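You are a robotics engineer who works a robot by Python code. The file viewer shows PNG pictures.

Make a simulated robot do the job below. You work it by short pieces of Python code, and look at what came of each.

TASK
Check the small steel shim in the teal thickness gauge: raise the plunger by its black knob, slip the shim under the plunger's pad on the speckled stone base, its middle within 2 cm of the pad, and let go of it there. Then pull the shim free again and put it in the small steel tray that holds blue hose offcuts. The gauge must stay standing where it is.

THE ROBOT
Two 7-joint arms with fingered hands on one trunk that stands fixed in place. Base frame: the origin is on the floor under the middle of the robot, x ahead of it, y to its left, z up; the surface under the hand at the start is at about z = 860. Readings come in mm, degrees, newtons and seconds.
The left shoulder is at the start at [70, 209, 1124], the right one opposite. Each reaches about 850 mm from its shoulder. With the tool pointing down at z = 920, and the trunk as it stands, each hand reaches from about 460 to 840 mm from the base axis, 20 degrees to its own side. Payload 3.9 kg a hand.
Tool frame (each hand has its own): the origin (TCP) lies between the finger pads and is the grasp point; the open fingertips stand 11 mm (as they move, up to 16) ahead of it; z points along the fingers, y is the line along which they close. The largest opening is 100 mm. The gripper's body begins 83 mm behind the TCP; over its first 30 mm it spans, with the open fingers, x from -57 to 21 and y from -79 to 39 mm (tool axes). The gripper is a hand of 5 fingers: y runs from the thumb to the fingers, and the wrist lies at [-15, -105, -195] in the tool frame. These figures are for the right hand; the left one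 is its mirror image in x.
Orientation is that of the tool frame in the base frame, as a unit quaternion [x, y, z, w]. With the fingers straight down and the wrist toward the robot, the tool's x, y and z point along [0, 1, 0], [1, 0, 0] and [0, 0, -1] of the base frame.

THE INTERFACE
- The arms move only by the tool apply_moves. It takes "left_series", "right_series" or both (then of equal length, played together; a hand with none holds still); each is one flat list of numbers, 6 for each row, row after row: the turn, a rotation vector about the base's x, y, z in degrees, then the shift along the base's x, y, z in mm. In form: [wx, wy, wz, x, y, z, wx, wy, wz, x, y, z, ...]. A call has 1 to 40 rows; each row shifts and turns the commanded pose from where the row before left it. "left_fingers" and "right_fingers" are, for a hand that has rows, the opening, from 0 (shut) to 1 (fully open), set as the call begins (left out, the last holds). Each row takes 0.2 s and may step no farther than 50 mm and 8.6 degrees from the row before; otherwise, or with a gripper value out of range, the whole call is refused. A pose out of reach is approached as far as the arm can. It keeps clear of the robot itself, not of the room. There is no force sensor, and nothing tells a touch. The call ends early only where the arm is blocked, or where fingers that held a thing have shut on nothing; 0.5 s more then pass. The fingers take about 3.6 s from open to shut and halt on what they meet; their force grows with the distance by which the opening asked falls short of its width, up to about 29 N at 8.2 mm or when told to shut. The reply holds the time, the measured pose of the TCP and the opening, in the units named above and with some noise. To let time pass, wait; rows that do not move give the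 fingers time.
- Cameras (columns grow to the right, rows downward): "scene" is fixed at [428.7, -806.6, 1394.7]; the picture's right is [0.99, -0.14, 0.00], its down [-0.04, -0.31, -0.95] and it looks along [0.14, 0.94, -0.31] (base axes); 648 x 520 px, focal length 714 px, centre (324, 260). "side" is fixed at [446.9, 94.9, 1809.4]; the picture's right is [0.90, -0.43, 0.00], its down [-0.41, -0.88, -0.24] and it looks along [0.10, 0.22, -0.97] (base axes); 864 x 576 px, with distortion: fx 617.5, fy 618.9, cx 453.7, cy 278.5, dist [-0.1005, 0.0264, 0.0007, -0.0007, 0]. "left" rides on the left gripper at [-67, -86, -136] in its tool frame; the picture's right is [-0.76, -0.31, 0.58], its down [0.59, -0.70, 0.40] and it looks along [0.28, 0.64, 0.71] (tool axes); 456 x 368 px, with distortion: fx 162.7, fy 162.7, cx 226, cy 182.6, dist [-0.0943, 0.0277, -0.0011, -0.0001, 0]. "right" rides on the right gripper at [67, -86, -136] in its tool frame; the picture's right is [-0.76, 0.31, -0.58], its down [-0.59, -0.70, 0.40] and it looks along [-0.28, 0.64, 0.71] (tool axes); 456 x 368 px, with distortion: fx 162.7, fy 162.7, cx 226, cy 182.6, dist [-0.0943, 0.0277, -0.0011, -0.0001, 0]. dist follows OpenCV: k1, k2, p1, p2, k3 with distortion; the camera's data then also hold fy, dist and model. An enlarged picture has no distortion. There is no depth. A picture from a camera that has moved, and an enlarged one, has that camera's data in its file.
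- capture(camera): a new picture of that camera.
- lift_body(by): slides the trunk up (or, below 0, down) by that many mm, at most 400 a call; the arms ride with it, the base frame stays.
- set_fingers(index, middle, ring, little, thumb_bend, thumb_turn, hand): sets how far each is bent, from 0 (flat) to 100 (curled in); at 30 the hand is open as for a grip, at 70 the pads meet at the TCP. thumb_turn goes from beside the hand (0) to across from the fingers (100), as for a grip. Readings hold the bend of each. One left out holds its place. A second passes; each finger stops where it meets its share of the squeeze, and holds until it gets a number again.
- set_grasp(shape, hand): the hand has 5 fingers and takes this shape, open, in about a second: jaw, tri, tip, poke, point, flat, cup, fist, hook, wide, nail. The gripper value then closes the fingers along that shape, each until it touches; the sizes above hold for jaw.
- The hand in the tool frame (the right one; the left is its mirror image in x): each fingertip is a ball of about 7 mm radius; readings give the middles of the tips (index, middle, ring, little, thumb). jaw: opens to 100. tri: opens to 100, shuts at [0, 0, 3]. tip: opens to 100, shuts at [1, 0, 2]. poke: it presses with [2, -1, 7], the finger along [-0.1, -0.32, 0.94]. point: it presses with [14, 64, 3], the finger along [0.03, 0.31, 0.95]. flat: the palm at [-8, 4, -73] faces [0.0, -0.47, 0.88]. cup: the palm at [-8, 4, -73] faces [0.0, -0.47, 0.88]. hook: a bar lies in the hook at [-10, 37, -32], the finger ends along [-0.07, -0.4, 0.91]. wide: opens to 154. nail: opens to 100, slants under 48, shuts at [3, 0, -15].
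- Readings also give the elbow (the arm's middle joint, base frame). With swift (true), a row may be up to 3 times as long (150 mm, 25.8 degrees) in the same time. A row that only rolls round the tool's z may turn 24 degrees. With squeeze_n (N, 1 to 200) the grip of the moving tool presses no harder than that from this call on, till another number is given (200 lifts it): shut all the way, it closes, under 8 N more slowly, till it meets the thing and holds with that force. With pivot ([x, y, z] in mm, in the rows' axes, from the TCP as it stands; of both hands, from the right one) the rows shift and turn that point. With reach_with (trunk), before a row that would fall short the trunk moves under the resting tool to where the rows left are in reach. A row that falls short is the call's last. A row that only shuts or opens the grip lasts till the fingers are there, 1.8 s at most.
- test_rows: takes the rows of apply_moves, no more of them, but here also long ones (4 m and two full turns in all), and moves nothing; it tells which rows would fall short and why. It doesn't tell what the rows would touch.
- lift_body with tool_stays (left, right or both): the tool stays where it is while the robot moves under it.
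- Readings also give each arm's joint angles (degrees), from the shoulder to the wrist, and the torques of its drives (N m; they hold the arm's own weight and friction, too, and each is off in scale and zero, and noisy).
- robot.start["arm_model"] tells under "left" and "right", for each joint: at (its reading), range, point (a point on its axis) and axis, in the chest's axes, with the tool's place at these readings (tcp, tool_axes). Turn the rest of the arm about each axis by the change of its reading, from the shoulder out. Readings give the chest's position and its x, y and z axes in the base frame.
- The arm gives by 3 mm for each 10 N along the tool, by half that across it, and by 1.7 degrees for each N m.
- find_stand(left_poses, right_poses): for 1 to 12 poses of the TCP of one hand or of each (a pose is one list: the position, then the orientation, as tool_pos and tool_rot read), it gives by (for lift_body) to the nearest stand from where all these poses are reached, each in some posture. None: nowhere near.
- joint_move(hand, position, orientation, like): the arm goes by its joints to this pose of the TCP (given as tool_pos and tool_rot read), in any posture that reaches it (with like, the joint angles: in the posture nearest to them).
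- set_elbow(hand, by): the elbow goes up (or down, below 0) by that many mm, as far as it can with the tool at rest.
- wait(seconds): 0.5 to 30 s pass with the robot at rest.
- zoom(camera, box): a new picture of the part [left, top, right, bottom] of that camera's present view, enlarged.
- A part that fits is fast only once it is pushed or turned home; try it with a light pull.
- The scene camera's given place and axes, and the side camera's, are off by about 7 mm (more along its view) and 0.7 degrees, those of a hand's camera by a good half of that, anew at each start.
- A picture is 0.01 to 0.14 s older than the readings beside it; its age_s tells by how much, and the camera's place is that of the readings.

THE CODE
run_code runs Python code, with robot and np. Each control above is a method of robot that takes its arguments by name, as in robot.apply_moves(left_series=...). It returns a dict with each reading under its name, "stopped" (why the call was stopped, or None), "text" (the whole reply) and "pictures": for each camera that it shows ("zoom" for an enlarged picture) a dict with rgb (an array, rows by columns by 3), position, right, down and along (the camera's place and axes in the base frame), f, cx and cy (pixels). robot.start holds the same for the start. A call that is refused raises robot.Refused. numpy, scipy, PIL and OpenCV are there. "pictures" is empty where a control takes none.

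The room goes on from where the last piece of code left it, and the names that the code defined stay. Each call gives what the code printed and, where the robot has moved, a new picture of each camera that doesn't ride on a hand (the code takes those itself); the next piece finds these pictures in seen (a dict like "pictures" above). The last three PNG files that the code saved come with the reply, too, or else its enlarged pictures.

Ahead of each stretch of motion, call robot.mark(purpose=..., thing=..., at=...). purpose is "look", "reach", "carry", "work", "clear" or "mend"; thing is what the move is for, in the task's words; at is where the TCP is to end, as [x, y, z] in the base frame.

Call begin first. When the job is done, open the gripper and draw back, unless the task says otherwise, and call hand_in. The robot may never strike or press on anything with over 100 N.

Request:
begin()

```text
The code runs in /workdir/runs/start0.
clock: 0.0
left_tool_pos: [389.3, 455.7, 1197.5]
left_tool_rot: [0.524, 0.852, 0.0, -0.001]
left_finger_gap: 99.7
left_shape: jaw
left_bend: [30.0, 30.0, 30.0, 30.0, 30.0, 98.0]
left_fingertips: [[-6.4, 55.9, 0.3], [10.6, 57.2, 3.8], [28.5, 57.7, 0.3], [43.3, 54.1, -21.4], [-0.2, -57.5, 3.5]]
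left_joint angles: [151.3, 92.5, 79.8, 110.6, -43.8, -144.1, 92.8]
left_joint torques: [7.44, -12.69, 8.67, -2.66, -0.59, 0.07, 0.04]
left_elbow: [80.2, 497.0, 1135.9]
right_tool_pos: [599.6, 0.1, 1175.0]
right_tool_rot: [0.523, 0.852, 0.001, 0.0]
right_finger_gap: 100.0
right_shape: jaw
right_bend: [30.0, 30.0, 30.0, 30.0, 30.0, 98.0]
right_fingertips: [[5.9, 55.8, -0.6], [-11.8, 57.2, 3.7], [-28.2, 56.8, 0.9], [-43.3, 53.3, -21.4], [0.2, -58.6, 3.0]]
right_joint angles: [149.8, 12.5, 42.6, 77.1, -20.3, -59.4, 28.7]
right_joint torques: [14.72, 0.85, 3.93, -7.71, -0.02, 0.48, 0.12]
right_elbow: [231.2, -250.7, 1363.0]
trunk travel left (down, up): [-766.0, 74.0]
chest position: [0.8, -0.1, 1124.3]
chest axes: [[1.0, 0.0, 0.0], [0.0, 1.0, 0.0], [0.0, 0.0, 1.0]]
at 0 s; pictures: scene, side
```

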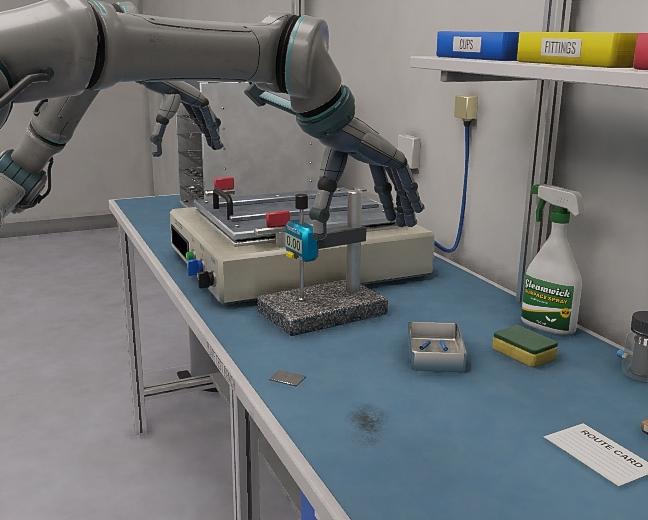

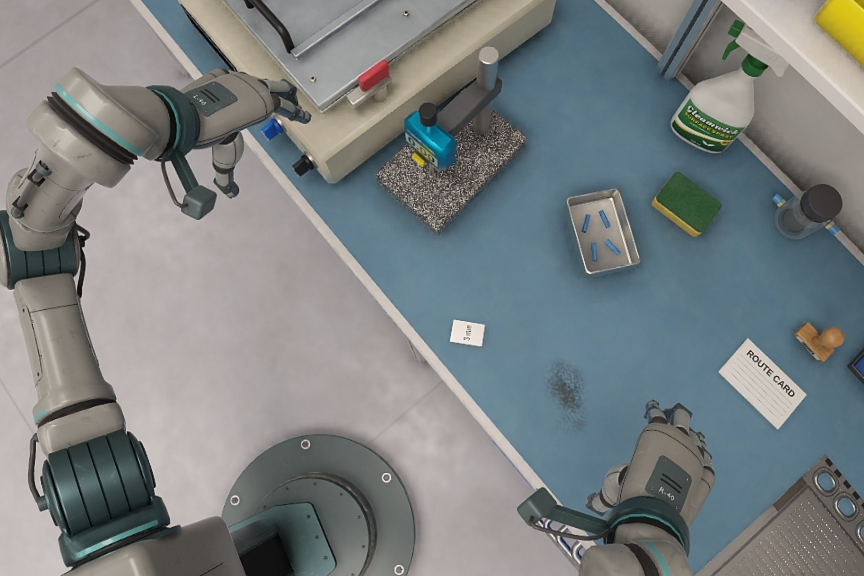

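```python
import json
from PIL import Image
print({k:v for k,v in robot.start.items() if k not in ('pictures','text')})
for c,p in robot.start['pictures'].items():
    print(c,{k:v for k,v in p.items() if k!='rgb'})
z1=robot.zoom(camera='scene',box=[240,170,420,350])
z2=robot.zoom(camera='side',box=[360,30,560,250])
z3=robot.zoom(camera='side',box=[420,290,520,380])
print(z1['text'])
print({k:v for k,v in z1['pictures']['zoom'].items() if k!='rgb'}, z1['pictures']['zoom']['rgb'].shape)
```

```text
{'stopped': None, 'clock': 0.0, 'left_tool_pos': [389.3, 455.7, 1197.5], 'left_tool_rot': [0.524, 0.852, 0.0, -0.001], 'left_finger_gap': 99.7, 'left_shape': 'jaw', 'left_bend': [30.0, 30.0, 30.0, 30.0, 30.0, 98.0], 'left_fingertips': [[-6.4, 55.9, 0.3], [10.6, 57.2, 3.8], [28.5, 57.7, 0.3], [43.3, 54.1, -21.4], [-0.2, -57.5, 3.5]], 'left_joint angles': [151.3, 92.5, 79.8, 110.6, -43.8, -144.1, 92.8], 'left_joint torques': [7.44, -12.69, 8.67, -2.66, -0.59, 0.07, 0.04], 'left_elbow': [80.2, 497.0, 1135.9], 'right_tool_pos': [599.6, 0.1, 1175.0], 'right_tool_rot': [0.523, 0.852, 0.001, 0.0], 'right_finger_gap': 100.0, 'right_shape': 'jaw', 'right_bend': [30.0, 30.0, 30.0, 30.0, 30.0, 98.0], 'right_fingertips': [[5.9, 55.8, -0.6], [-11.8, 57.2, 3.7], [-28.2, 56.8, 0.9], [-43.3, 53.3, -21.4], [0.2, -58.6, 3.0]], 'right_joint angles': [149.8, 12.5, 42.6, 77.1, -20.3, -59.4, 28.7], 'right_joint torques': [14.72, 0.85, 3.93, -7.71, -0.02, 0.48, 0.12], 'right_elbow': [231.2, -250.7, 1363.0], 'trunk travel left (down, up)': [-766.0, 74.0], 'chest position': [0.8, -0.1, 1124.3], 'chest axes': [[1.0, 0.0, 0.0], [0.0, 1.0, 0.0], [0.0, 0.0, 1.0]], 'arm_model': {'left': {'at': [151.3, 92.49, 79.82, 110.61, -43.8, -144.08, 92.81], 'range': [[-66.0, 170.0], [-23.0, 147.0], [-147.0, 147.0], [2.0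, 144.0], [-164.0, 164.0], [-164.0, 164.0], [-172.0, 172.0]], 'point': [[70.0, 139.5, 0.0], [70.0, 208.7, 0.0], [68.2, 295.1, -3.3], [82.6, 497.9, 12.1], [152.6, 492.5, 99.1], [288.8, 421.0, 268.9], [318.4, 436.0, 225.0]], 'axis': [[0.0, -1.0, 0.0], [-0.8772, 0.0, 0.4801], [0.0208, -0.9991, 0.038], [0.7786, -0.0077, -0.6275], [-0.5944, 0.3117, -0.7413], [-0.9045, -0.4088, -0.1214], [-0.5374, -0.2714, 0.7984]], 'slides': [False, False, False, False, False, False, False], 'tcp': [389.5, 455.1, 74.0], 'tool_axes': [[-0.4504, 0.8928, 0.0003], [0.8928, 0.4504, 0.0003], [0.0002, 0.0004, -1.0]]}, 'right': {'at': [149.85, 12.45, 42.6, 77.08, -20.27, -59.42, 28.68], 'range': [[-66.0, 170.0], [-23.0, 147.0], [-147.0, 147.0], [2.0, 144.0], [-164.0, 164.0], [-164.0, 164.0], [-172.0, 172.0]], 'point': [[70.0, -139.5, 0.0], [70.0, -208.8, 0.0], [112.4, -227.4, 73.0], [232.4, -251.3, 236.1], [328.2, -197.6, 256.9], [511.9, -61.1, 245.7], [541.4, -46.2, 201.8]], 'axis': [[0.0, -1.0, 0.0], [0.8647, 0.0, -0.5023], [0.4904, -0.2156, 0.8444], [-0.5056, 0.7188, 0.4772], [0.8015, 0.596, -0.0486], [0.9074, -0.3932, -0.1486], [0.538, 0.2713, -0.7981]], 'slides': [False, False, False, False, False, False, False], 'tcp': [599.2, -0.3, 50.9], 'tool_axes': [[-0.4504, 0.8928, -0.0002], [0.8928, 0.4504, 0.0009], [0.0009, 0.0002, -1.0]]}}}
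scene {'position': array([ 428.7, -806.6, 1394.7]), 'right': array([ 0.9898, -0.1426,  0.    ]), 'down': array([-0.0441, -0.3059, -0.951 ]), 'along': array([ 0.1356,  0.9413, -0.3091]), 'f': 714.3, 'cx': 324.0, 'cy': 260.0, 'age_s': 0.104}
right {'position': array([ 494.2,   20.2, 1311.7]), 'right': array([ 0.6134, -0.5393,  0.577 ]), 'down': array([-0.3627, -0.8413, -0.4008]), 'along': array([ 0.7016,  0.0365, -0.7117]), 'f': 162.7, 'cx': 226.0, 'cy': 182.6, 'fy': 162.7, 'dist': array([-0.0943,  0.0277, -0.0011, -0.0001,  0.    ]), 'model': 'radial', 'age_s': 0.122}
left {'position': array([ 343.6,  357.4, 1333.6]), 'right': array([ 0.068 , -0.8142, -0.5766]), 'down': array([-0.8936,  0.2073, -0.398 ]), 'along': array([ 0.4436,  0.5423, -0.7135]), 'f': 162.7, 'cx': 226.0, 'cy': 182.6, 'fy': 162.7, 'dist': array([-0.0943,  0.0277, -0.0011, -0.0001,  0.    ]), 'model': 'radial', 'age_s': 0.102}
side {'position': array([ 446.9,   94.9, 1809.4]), 'right': array([ 0.9043, -0.427 ,  0.    ]), 'down': array([-0.4142, -0.8772, -0.243 ]), 'along': array([ 0.1037,  0.2197, -0.97  ]), 'f': 617.5, 'cx': 453.7, 'cy': 278.5, 'fy': 618.9, 'dist': array([-0.1005,  0.0264,  0.0007, -0.0007,  0.    ]), 'model': 'radial', 'age_s': 0.096}
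2.89 times; it has an f, cx and cy of its own
{'position': array([ 428.7, -806.6, 1394.7]), 'right': array([ 0.9898, -0.1426,  0.    ]), 'down': array([-0.0441, -0.3059, -0.951 ]), 'along': array([ 0.1356,  0.9413, -0.3091]), 'f': 2063.7, 'cx': 306.7, 'cy': 260.0, 'age_s': 0.104} (520, 648, 3)
at 0 s; pictures: 002_zoom.png, 003_zoom.png, 004_zoom.png
```

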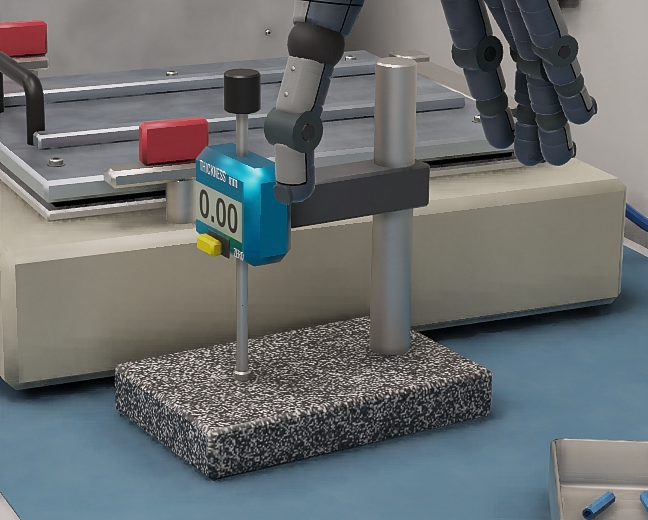

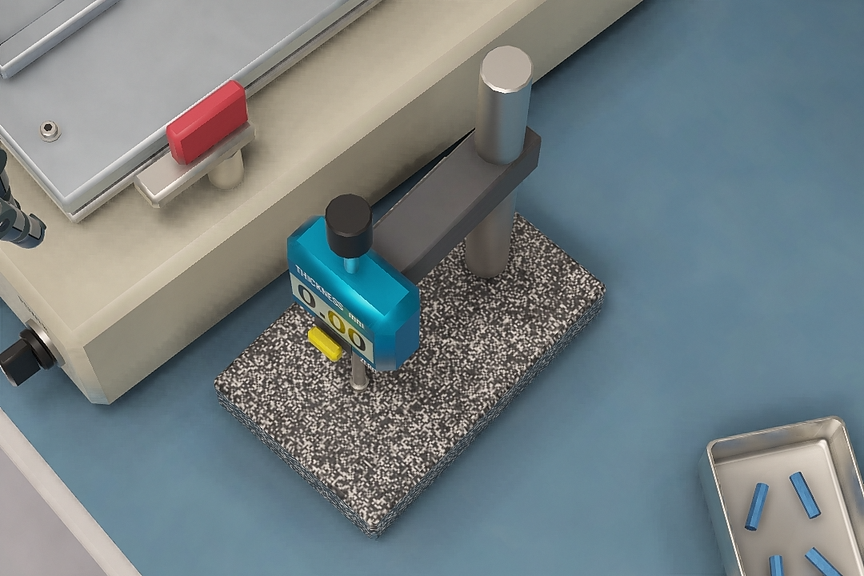

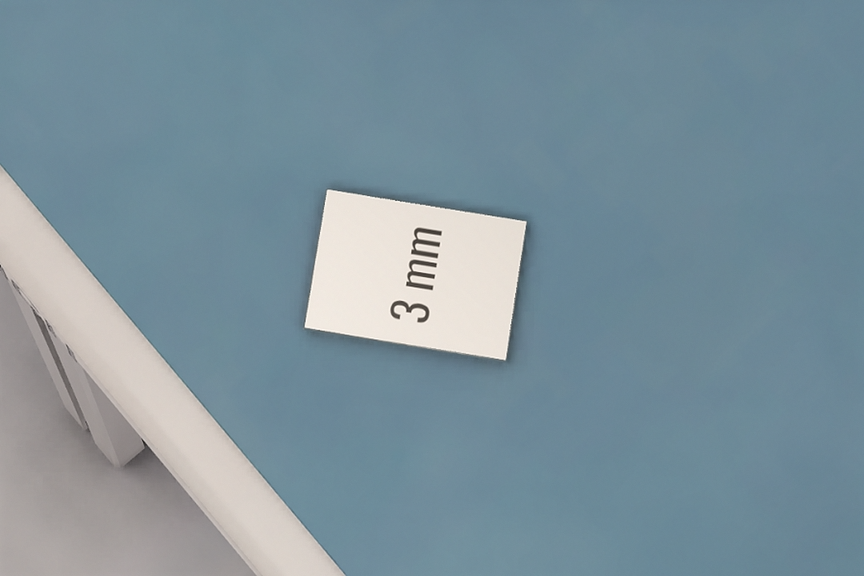

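```python
z4=robot.zoom(camera='scene',box=[240,335,340,415])
z5=robot.zoom(camera='scene',box=[385,300,495,390])
z6=robot.zoom(camera='side',box=[530,175,680,285])
```

```text
at 0 s; pictures: 005_zoom.png, 006_zoom.png, 007_zoom.png
```

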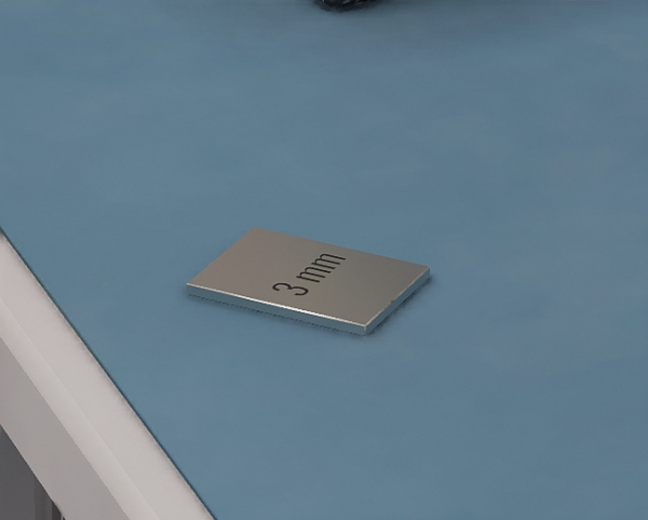

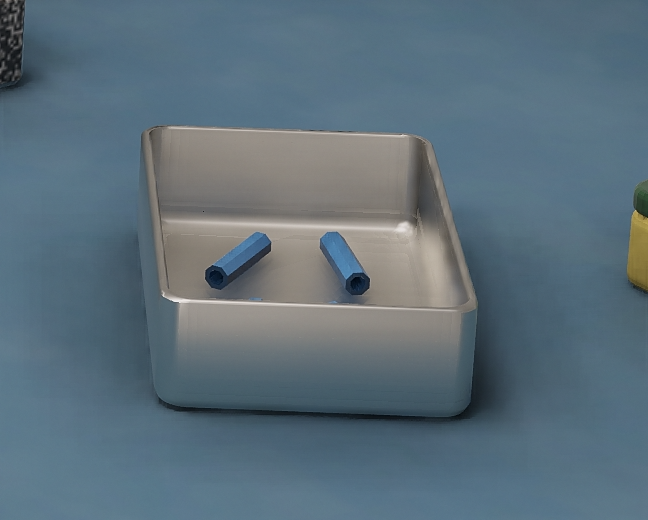

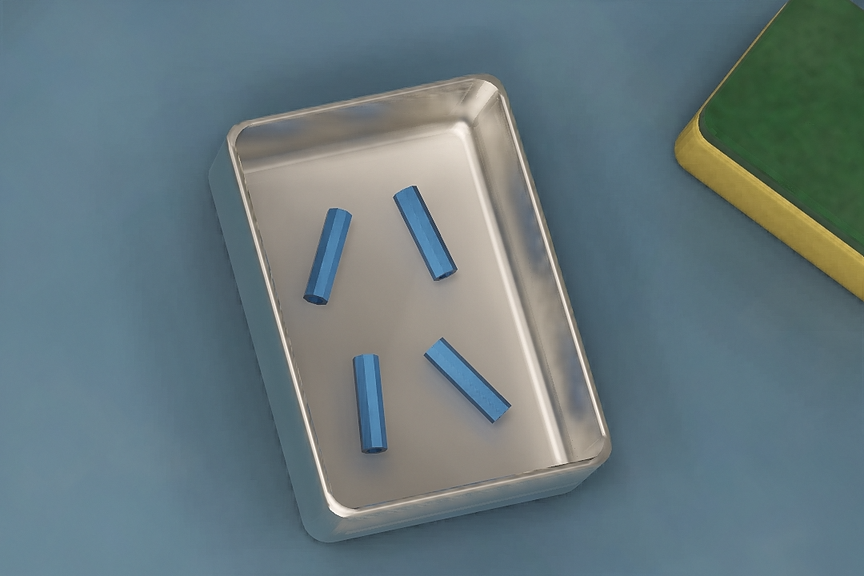

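```python
cl=robot.capture(camera='left'); cr=robot.capture(camera='right')
Image.fromarray(cl['pictures']['left']['rgb']).resize((912,736),Image.LANCZOS).save('l.png')
Image.fromarray(cr['pictures']['right']['rgb']).resize((912,736),Image.LANCZOS).save('r.png')
```

```text
at 0 s; pictures: l.png, r.png
```

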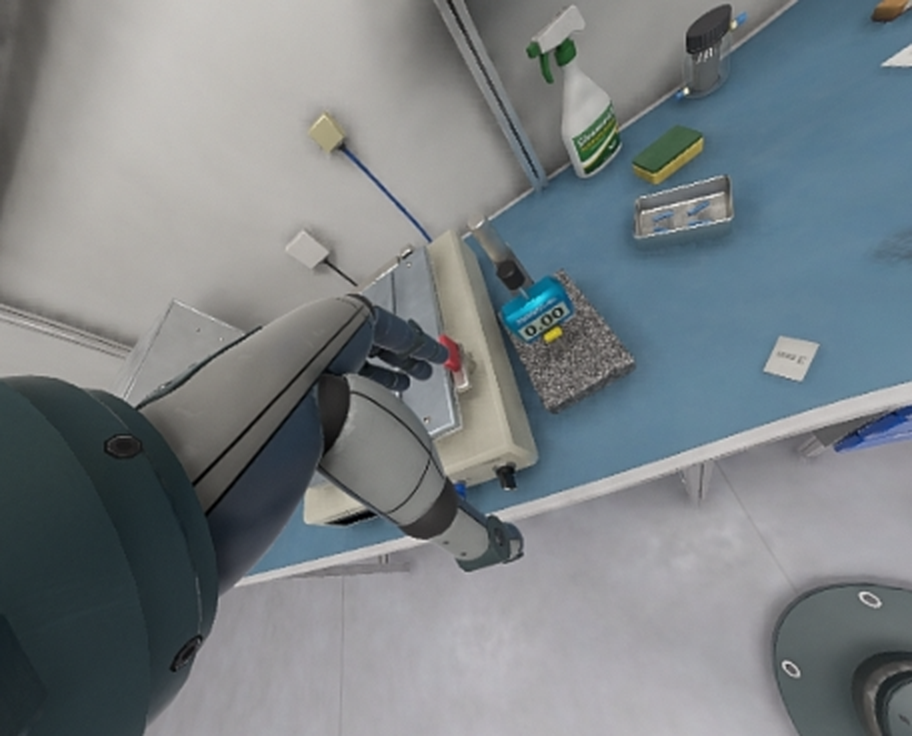

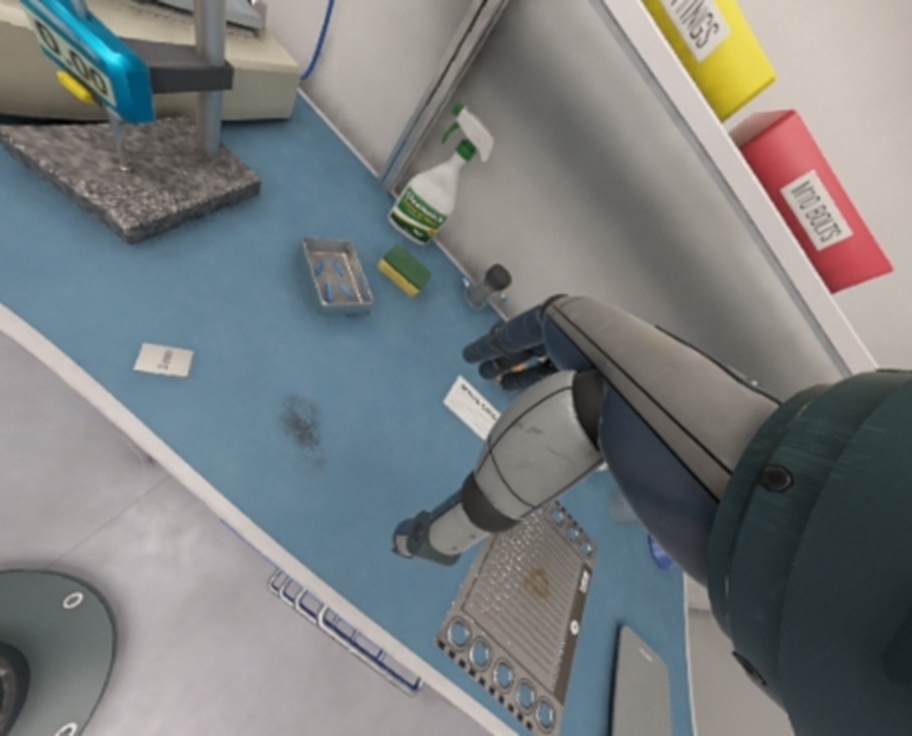

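```python
import cv2
from scipy.spatial.transform import Rotation as Rot
np.set_printoptions(precision=1,suppress=True,linewidth=160)
def P(z,name=None):
    ps=z['pictures']; 
    return ps[name] if name else list(ps.values())[0]
def ray(p,u,v):
    fy=p.get('fy',p['f'])
    if p.get('dist') is not None:
        K=np.array([[p['f'],0,p['cx']],[0,fy,p['cy']],[0,0,1]])
        x,y=cv2.undistortPointsIter(np.array([[[u,v]]],float),K,np.array(p['dist']),None,None,(3,100,1e-9))[0,0]
    else:
        x=(u-p['cx'])/p['f']; y=(v-p['cy'])/fy
    d=np.array(p['right'])*x+np.array(p['down'])*y+np.array(p['along'])
    return np.array(p['position'],float), d/np.linalg.norm(d)
def proj(p,X):
    X=np.atleast_2d(X)-np.array(p['position'])
    c=np.stack([X@p['right'],X@p['down'],X@p['along']],1)
    x=c[:,0]/c[:,2]; y=c[:,1]/c[:,2]
    if p.get('dist') is not None:
        k1,k2,p1,p2,k3=p['dist']; r2=x*x+y*y; s=1+k1*r2+k2*r2*r2
        x,y=x*s+2*p1*x*y+p2*(r2+2*x*x), y*s+p1*(r2+2*y*y)+2*p2*x*y
    return np.stack([x*p['f']+p['cx'],y*p.get('fy',p['f'])+p['cy']],1)
def tri(*rs):
    A=np.zeros((3,3));b=np.zeros(3)
    for o,d in rs:
        M=np.eye(3)-np.outer(d,d);A+=M;b+=M@o
    X=np.linalg.solve(A,b)
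    return X,[round(float(np.linalg.norm(np.cross(X-o,d))),1) for o,d in rs]
def onz(r,z):
    o,d=r; return o+d*(z-o[2])/d[2]
Z1,Z2,Z3,Z4,Z5,Z6=[P(z) for z in (z1,z2,z3,z4,z5,z6)]
pairs={'shimA':((Z4,253,227),(Z3,328,190)),'shimB':((Z4,430,267),(Z3,527,221)),'shimC':((Z4,365,326),(Z3,506,359)),'shimD':((Z4,187,284),(Z3,305,327)),
'knobtop':((Z1,242,73),(Z2,348,213)),'pad':((Z1,242,377),(Z2,360,385)),'coltop':((Z1,396,62),(Z2,506,67)),
'stoneFR':((Z1,213,432),(Z2,373,522)),'stoneFL':((Z1,116,365),(Z2,214,380)),'stoneBR':((Z1,492,371),(Z2,606,286)),
'trayFL':((Z5,150,128),(Z6,232,126)),'trayFR':((Z5,426,136),(Z6,497,76)),'trayNR':((Z5,474,308),(Z6,608,461)),'trayNL':((Z5,167,299),(Z6,333,514))}
for k,v in pairs.items():
    print(k,*tri(*[ray(*a) for a in v]))
```

```text
shimA [513.3 249.7 862.4] [6.8, 6.8]
shimB [554.4 222.3 862.3] [6.2, 6.2]
shimC [535.1 194.2 862.1] [6.1, 6.1]
shimD [494.3 221.8 862. ] [6.4, 6.4]
knobtop [ 578.9  469.3 1103.6] [8.0, 8.0]
pad [577.2 468.7 896.9] [8.3, 8.3]
coltop [ 686.6  512.2 1098.8] [8.3, 8.3]
stoneFR [548.4 385.4 893.3] [7.3, 7.3]
stoneFL [496.4 512.1 893. ] [8.9, 8.9]
stoneBR [746.2 464.5 894.4] [8.1, 8.1]
trayFL [757.2 344.2 894. ] [7.1, 7.1]
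trayFR [838.6 323.7 895.1] [6.4, 6.4]
trayNR [810.7 202.2 895.3] [4.7, 4.7]
trayNL [728.7 222.9 893.8] [5.5, 5.5]
at 0 s; pictures: none, as the robot has not moved
```

```python
from PIL import ImageDraw
S=robot.start
def tips(st,h):
    R=Rot.from_quat(st[h+'_tool_rot']); return R.apply(np.array(st[h+'_fingertips']))+np.array(st[h+'_tool_pos'])
def overlay(p,pts,fn,r_mm=7,scale=1,col='red'):
    im=Image.fromarray(p['rgb']).convert('RGB')
    if scale!=1: im=im.resize((int(im.width*scale),int(im.height*scale)),Image.LANCZOS)
    d=ImageDraw.Draw(im)
    for X in np.atleast_2d(pts):
        u,v=proj(p,X)[0]; dep=(X-p['position'])@p['along']; r=r_mm*p['f']/dep*scale
        u=(u+.5)*scale-.5 if scale!=1 else u; v=(v+.5)*scale-.5 if scale!=1 else v
        d.ellipse([u-r,v-r,u+r,v+r],outline=col); d.point([u,v],fill=col)
    im.save(fn); return im
zsR=P(robot.zoom(camera='side',box=[560,385,740,525]))
zsL=P(robot.zoom(camera='side',box=[170,60,350,210]))
zcR=P(robot.zoom(camera='scene',box=[295,130,445,250]))
zcL=P(robot.zoom(camera='scene',box=[130,75,245,170]))
overlay(zsR,tips(S,'right'),'a.png');overlay(zsL,tips(S,'left'),'b.png')
a=overlay(zcR,tips(S,'right'),'c.png');b=overlay(zcL,tips(S,'left'),'c.png')
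im=Image.new('RGB',(1296,520));im.paste(a,(0,0));im.paste(b,(648,0));im.save('c.png')
```

```text
at 0 s; pictures: a.png, b.png, c.png
```

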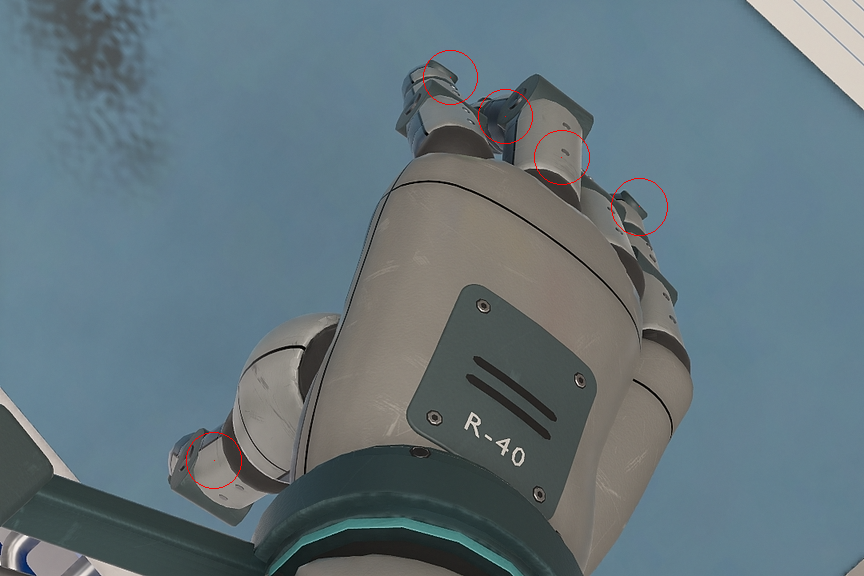

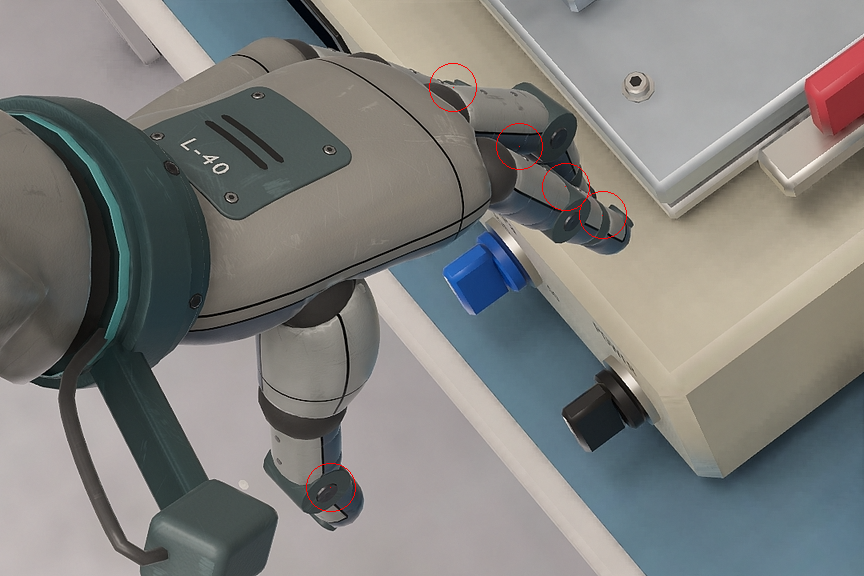

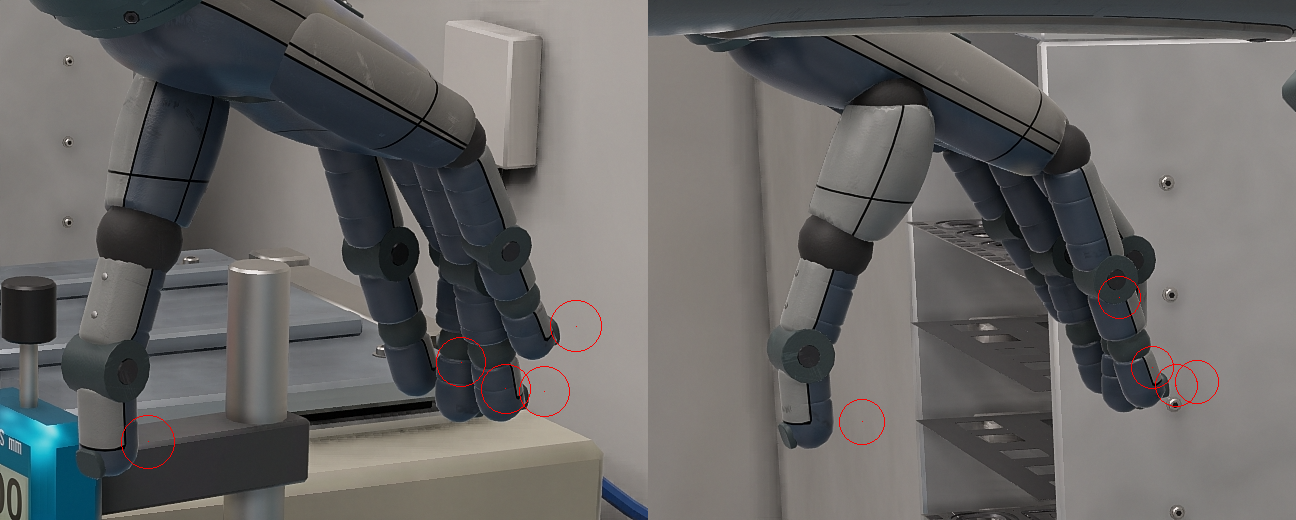

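```python
zl1=P(robot.zoom(camera='left',box=[225,100,345,215]))
zl2=P(robot.zoom(camera='left',box=[355,145,435,210]))
zr1=P(robot.zoom(camera='right',box=[0,10,140,130]))
zr2=P(robot.zoom(camera='right',box=[45,150,120,210]))
zl3=P(robot.zoom(camera='left',box=[300,70,385,140]))
zr3=P(robot.zoom(camera='right',box=[130,105,210,170]))
def side_by(ps,fn,s=2):
    ims=[Image.fromarray(p['rgb']) if isinstance(p,dict) else p for p in ps]
    ims=[i.resize((i.width*s,i.height*s),Image.LANCZOS) for i in ims]
    im=Image.new('RGB',(sum(i.width for i in ims),max(i.height for i in ims)));x=0
    for i in ims: im.paste(i,(x,0));x+=i.width
    im.save(fn)
side_by([zl1,zr1],'a.png');side_by([zl2,zr2],'b.png');side_by([zl3,zr3],'c.png')
print({k:v for k,v in zr1.items() if k!='rgb'},zr1['rgb'].shape)
```

```text
{'position': array([ 494.2,   20.2, 1311.7]), 'right': array([ 0.6, -0.5,  0.6]), 'down': array([-0.4, -0.8, -0.4]), 'along': array([ 0.7,  0. , -0.7]), 'f': 457.7, 'cx': 693.9, 'cy': 525.3, 'age_s': 0.122} (373, 456, 3)
at 0 s; pictures: a.png, b.png, c.png
```

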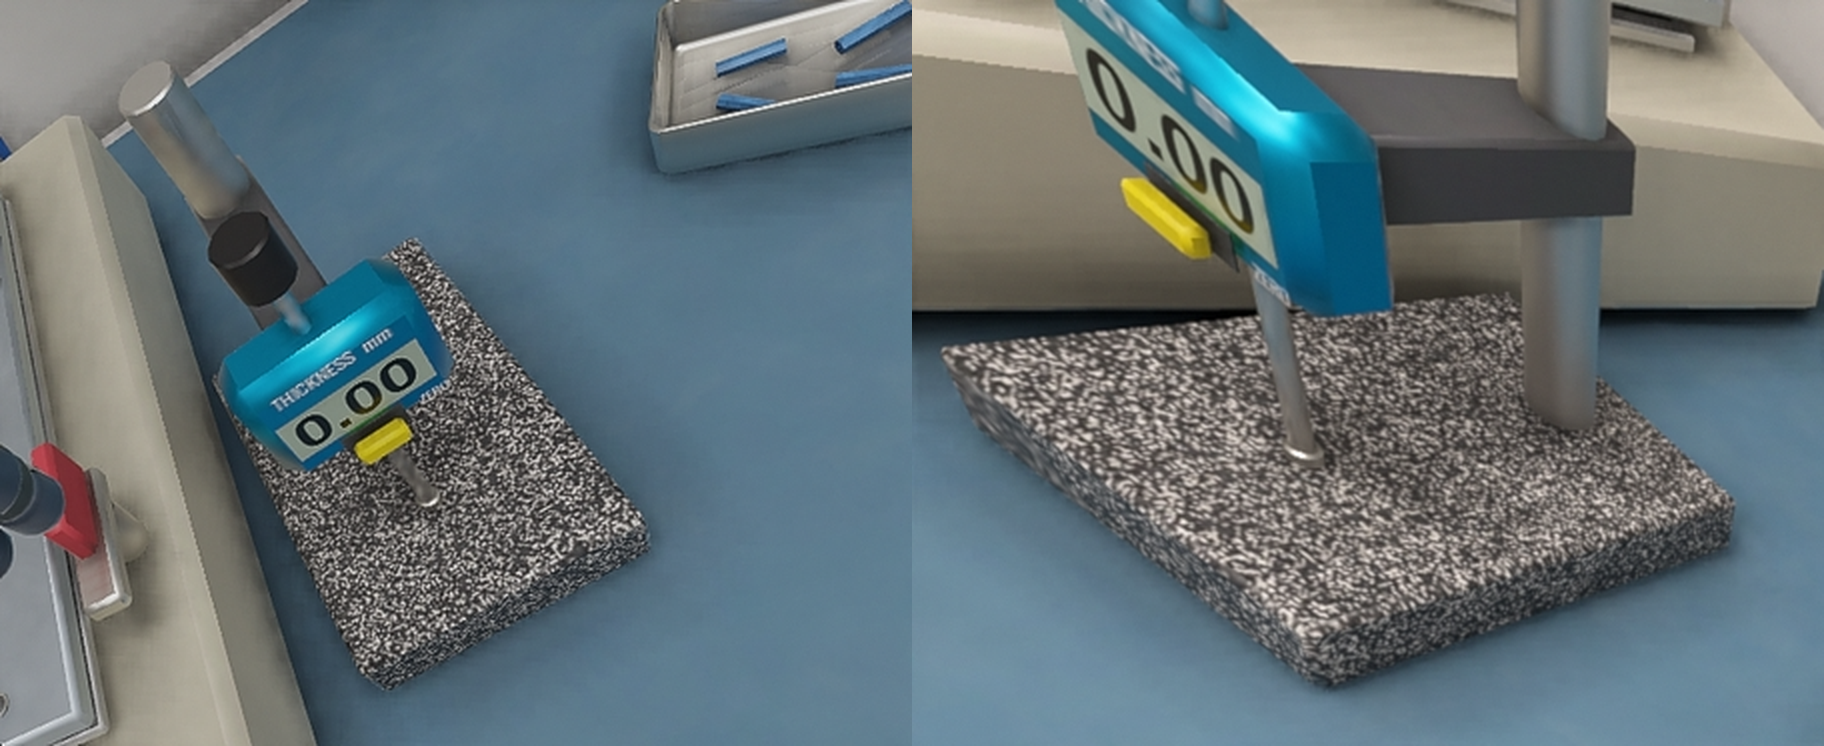

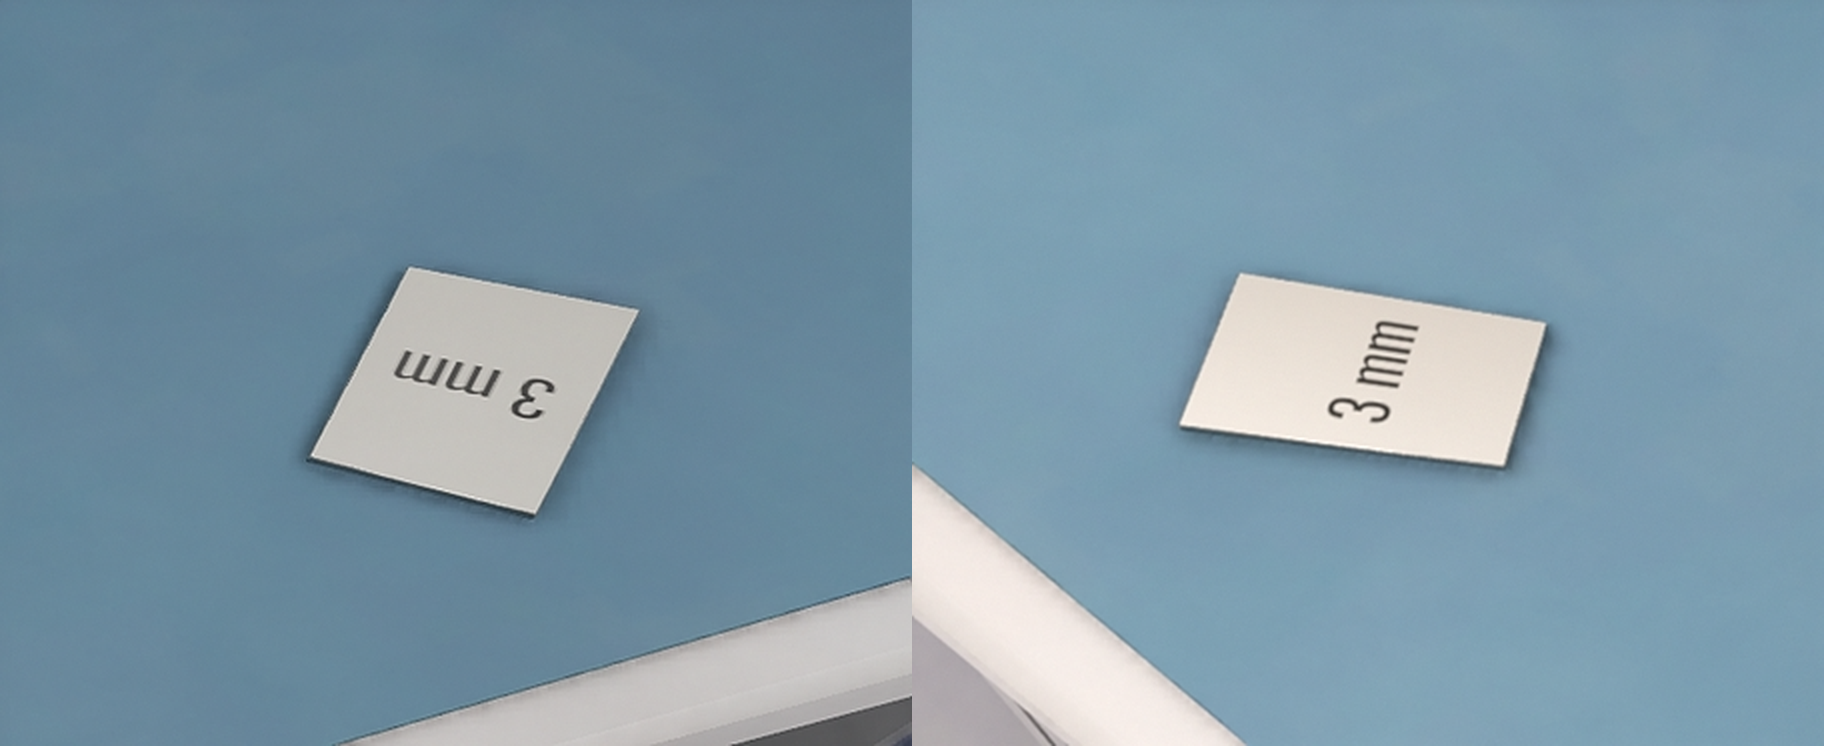

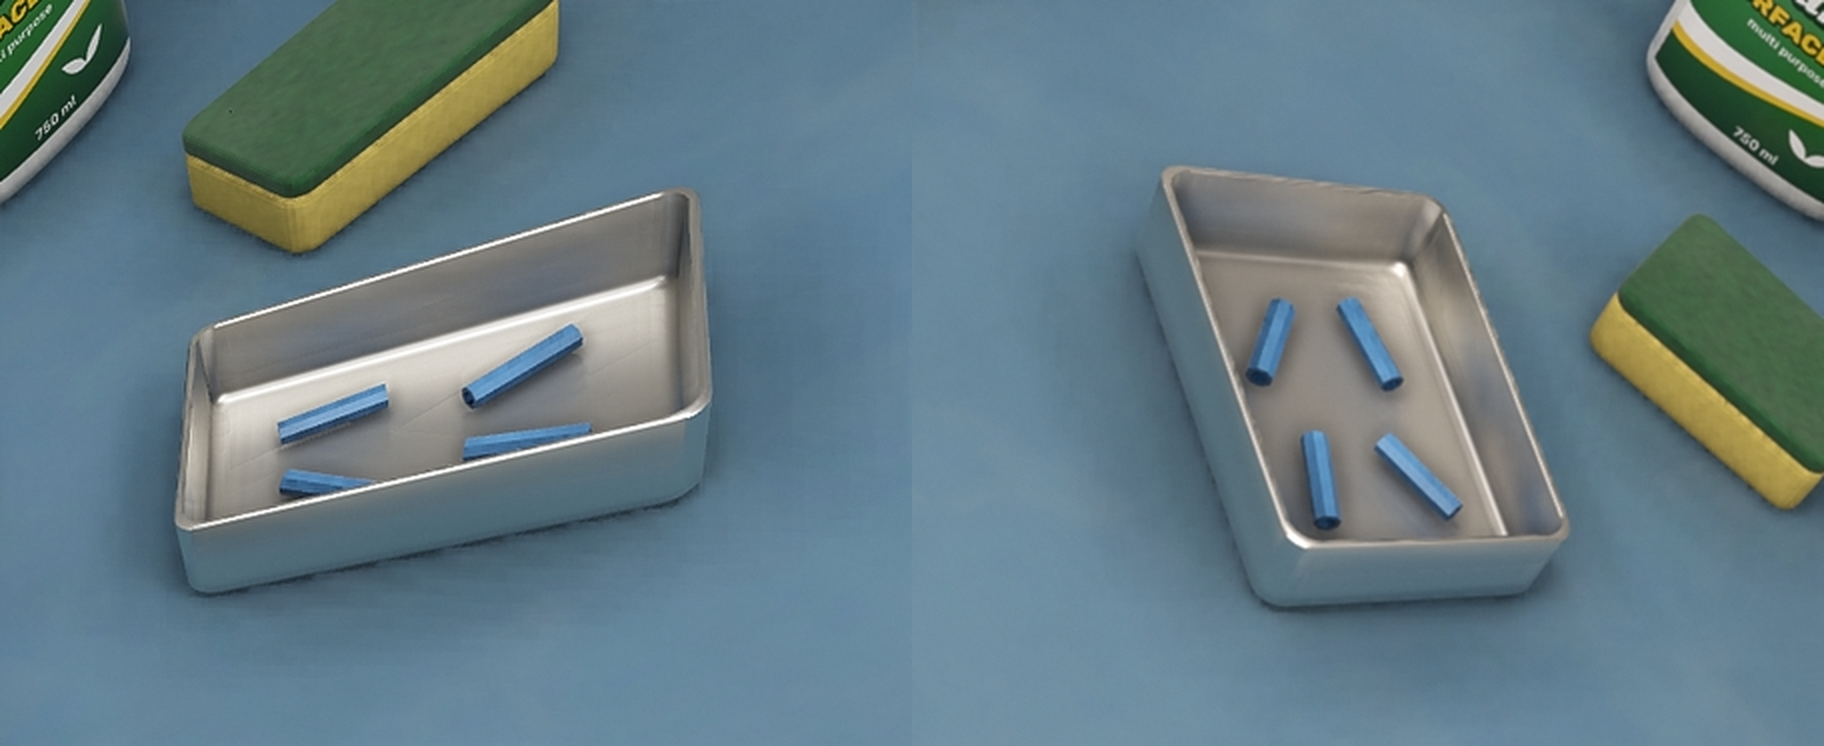

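```python
zl4=P(robot.zoom(camera='left',box=[165,135,245,210]))
zl5=P(robot.zoom(camera='left',box=[205,235,280,300]))
zr4=P(robot.zoom(camera='right',box=[210,135,290,210]))
zr5=P(robot.zoom(camera='right',box=[175,235,250,300]))
side_by([overlay(zl4,tips(S,'left'),'t.png',scale=2),overlay(zr4,tips(S,'right'),'t.png',scale=2)],'a.png',1)
side_by([overlay(zl5,tips(S,'left'),'t.png',scale=2),overlay(zr5,tips(S,'right'),'t.png',scale=2)],'b.png',1)
import os; os.remove('t.png')
```

```text
at 0 s; pictures: a.png, b.png
```

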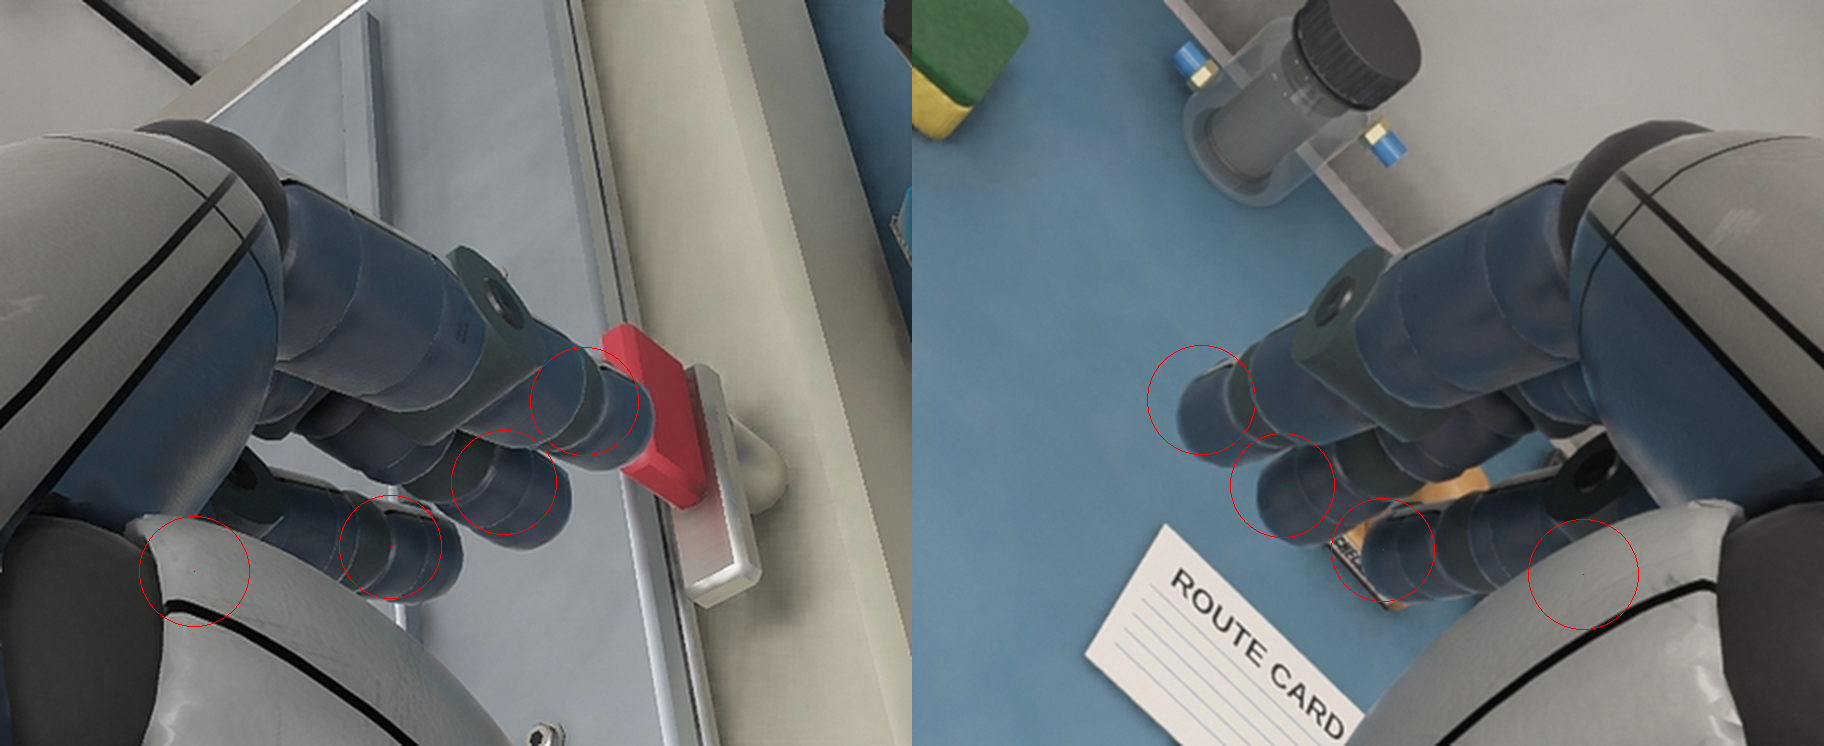

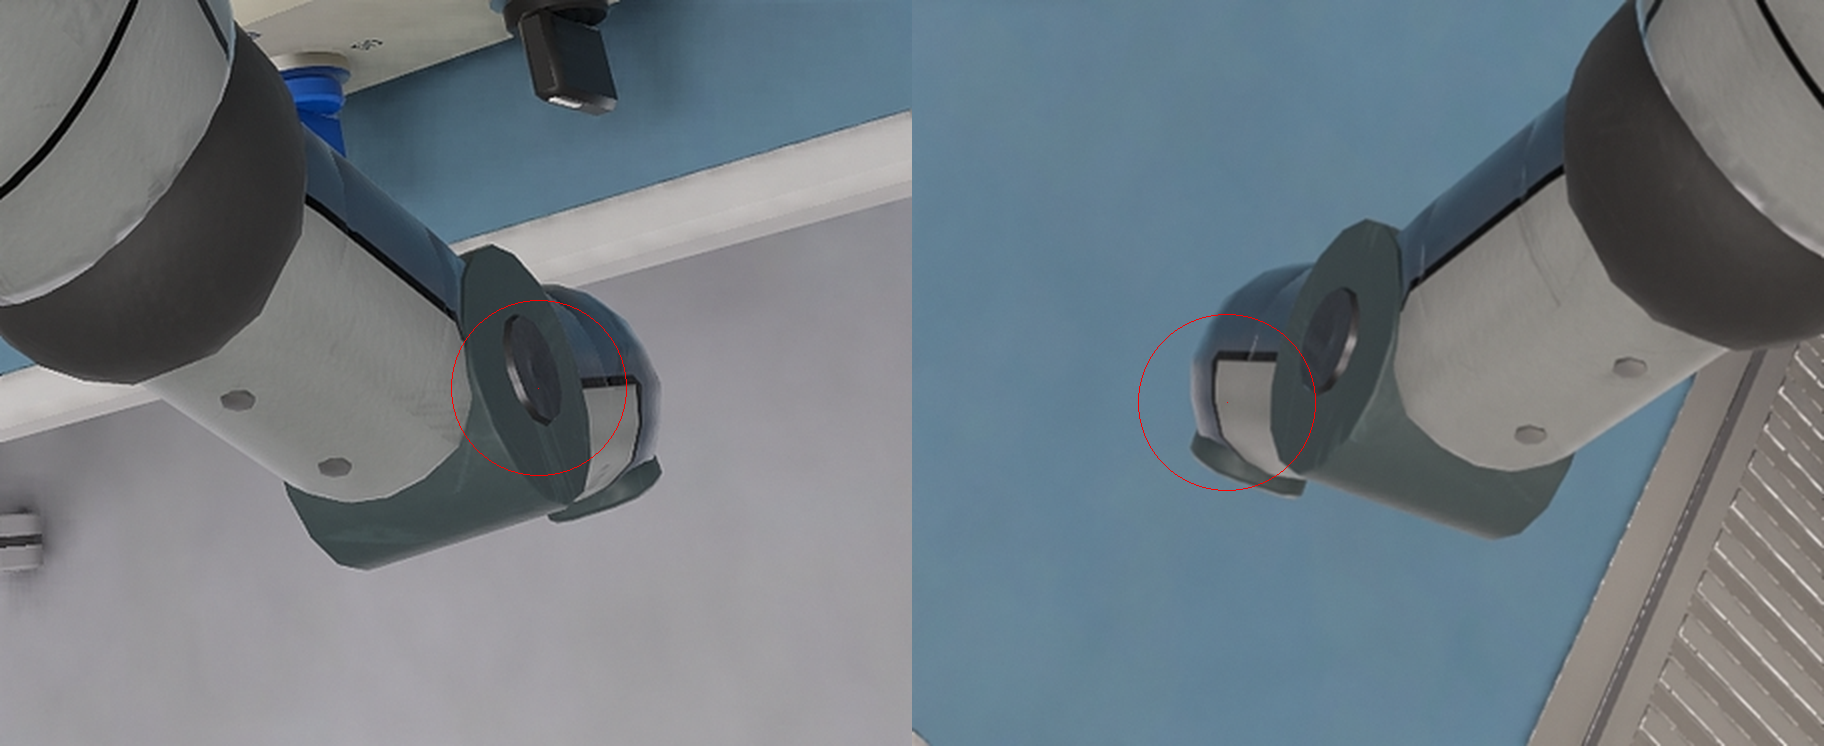

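```python
from scipy.optimize import least_squares
cams=['scene','side','left','right']
def corr(p,c):
    # c: 6 params in camera frame (mm, deg)
    R=np.stack([p['right'],p['down'],p['along']],1)
    R2=R@Rot.from_rotvec(np.radians(c[3:])).as_matrix()
    q=dict(p); q['position']=np.array(p['position'])+R@c[:3]; q['right'],q['down'],q['along']=R2.T
    return q
obs=[] # (name, cam, pic, u, v, sigma_mm)
for k,v in pairs.items():
    s=0.3 if k.startswith('shim') else (1.5 if k[:4] in('tray','ston') else 0.7)
    obs.append((k,'scene',*v[0],s)); obs.append((k,'side',*v[1],s))
def add2(k,cam,p,u,v,s): obs.append((k,cam,p,(u%912)/2,v/2,s))
for k,(u,v) in dict(shimA=(310,457),shimB=(409,267),shimC=(639,310),shimD=(535,514)).items(): add2(k,'left',zl2,u,v,.3)
for k,(u,v) in dict(shimA=(1240,273),shimB=(1546,323),shimC=(1504,465),shimD=(1180,426)).items(): add2(k,'right',zr2,u,v,.3)
for k,(u,v,s) in dict(knobtop=(238,238,.7),pad=(429,498,.8),coltop=(145,88,.7),stoneFR=(645,520,2),stoneFL=(367,672,2),stoneBR=(415,238,2)).items(): add2(k,'left',zl1,u,v,s)
for k,(u,v,s) in dict(pad=(1304,453,.8),stoneFR=(1311,636,2),stoneFL=(943,347,2),stoneBR=(1733,495,2)).items(): add2(k,'right',zr1,u,v,s)
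for k,(u,v) in dict(trayFL=(181,523),trayFR=(199,329),trayNR=(691,189),trayNL=(703,407)).items(): add2(k,'left',zl3,u,v,1.5)
for k,(u,v) in dict(trayFL=(1168,170),trayFR=(1440,201),trayNR=(1564,534),trayNL=(1297,543)).items(): add2(k,'right',zr3,u,v,1.5)
known={}
nomR=np.array([[6,56,0],[-11.3,57,3.8],[-28.3,57.5,0.3],[-43.2,54,-21.3],[0,-58,3.2]])
for h in('left','right'):
    T=Rot.from_quat(S[h+'_tool_rot']).apply(nomR*([-1,1,1] if h=='left' else 1))+S[h+'_tool_pos']
    for i in range(5): known[h[0]+str(i)]=T[i]
for k,(u,v) in dict(l0=(599,414),l1=(517,496),l2=(410,551)).items(): add2(k,'left',zl4,u,v,.7)
add2('l4','left',zl5,555,392,.7)
for k,(u,v) in dict(r0=(1232,411),r1=(1310,493),r2=(1417,549)).items(): add2(k,'right',zr4,u,v,.7)
add2('r4','right',zr5,1296,368,.7)
for k,(u,v) in dict(r4=(109,449),r0=(414,371),r1=(459,397),r2=(498,397),r3=(535,335)).items(): obs.append((k,'scene',zcR,u,v,1))
for k,(u,v) in dict(l4=(160,424),l0=(497,386)).items(): obs.append((k,'scene',zcL,u,v,1))
for k,(u,v) in dict(r4=(197,459),r0=(429,87)).items(): obs.append((k,'side',zsR,u,v,1.2))
for k,(u,v) in dict(l4=(337,500),l0=(609,231)).items(): obs.append((k,'side',zsL,u,v,1))
def bundle():
    names=sorted({o[0] for o in obs if o[0] not in known})
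    X0=np.array([tri(*[ray(o[2],o[3],o[4]) for o in obs if o[0]==n])[0] for n in names])
    def res(x):
        C=x[:24].reshape(4,6); X=dict(zip(names,x[24:].reshape(-1,3))); X.update(known); r=[]
        for n,c,p,u,v,s in obs:
            q=corr(p,C[cams.index(c)]); dep=(X[n]-q['position'])@q['along']
            r+=list((proj(q,X[n])[0]-[u,v])*dep/q['f']/s)
        for i in range(4):
            k=1 if i<2 else .6
            r+=list(C[i]/(np.array([5,5,8,.5,.5,.5])*k))
        r+=list((X['knobtop'][:2]-X['pad'][:2])/.5)
        zs=np.array([X['shim'+a][2] for a in 'ABCD']); r+=list((zs-zs.mean())/.1)
        return np.array(r)
    sol=least_squares(res,np.r_[np.zeros(24),X0.ravel()],loss='soft_l1')
    cov=np.linalg.inv(sol.jac.T@sol.jac); sd=np.sqrt(np.diag(cov))
    C=dict(zip(cams,sol.x[:24].reshape(4,6))); X=dict(zip(names,sol.x[24:].reshape(-1,3)))
    for c in cams: print(c,np.round(C[c],2).tolist())
    for i,n in enumerate(names): print(n,X[n],sd[24+3*i:27+3*i])
    r=res(sol.x); print('rms',np.sqrt((r**2).mean()))
    for i,o in enumerate(obs):
        if np.abs(r[2*i:2*i+2]).max()>1.8: print('big',o[0],o[1],r[2*i:2*i+2])
    return C,X
C,X=bundle()
print(np.linalg.norm(X['shimA']-X['shimB']),np.linalg.norm(X['shimB']-X['shimC']))
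```

```text
scene [-0.41, -0.58, -4.95, 0.06, 0.83, -0.18]
side [-0.98, -2.73, -9.24, 0.04, 0.2, -0.29]
left [-2.35, -0.9, -3.53, 0.12, 0.05, -0.1]
right [-4.83, -0.29, -5.11, 0.18, -0.02, -0.41]
coltop [ 699.9  519.8 1097.4] [1.1 1.1 1.2]
knobtop [ 589.8  474.6 1103.1] [0.8 1.  1. ]
pad [589.7 474.6 894.7] [0.9 1.1 1.5]
shimA [523.9 251.4 861. ] [0.8 0.9 1.2]
shimB [565.1 223.5 861. ] [0.8 0.8 1.2]
shimC [545.6 194.9 861. ] [0.8 0.8 1.2]
shimD [504.5 222.8 861. ] [0.8 0.9 1.2]
stoneBR [760.7 470.5 891.4] [1.7 2.1 2.3]
stoneFL [507.9 515.7 891.4] [1.2 2.7 2.4]
stoneFR [559.6 387.4 891.7] [1.3 2.  2.4]
trayFL [771.6 347.2 891.8] [1.5 1.4 2. ]
trayFR [854.4 327.6 892. ] [1.7 1.4 2.1]
trayNL [742.2 224.4 892.2] [1.4 1.2 1.9]
trayNR [825.2 205.4 891.8] [1.7 1.2 2.1]
rms 0.47194314157417017
49.71578295323072 34.58659365138777
at 0 s; pictures: none, as the robot has not moved
```

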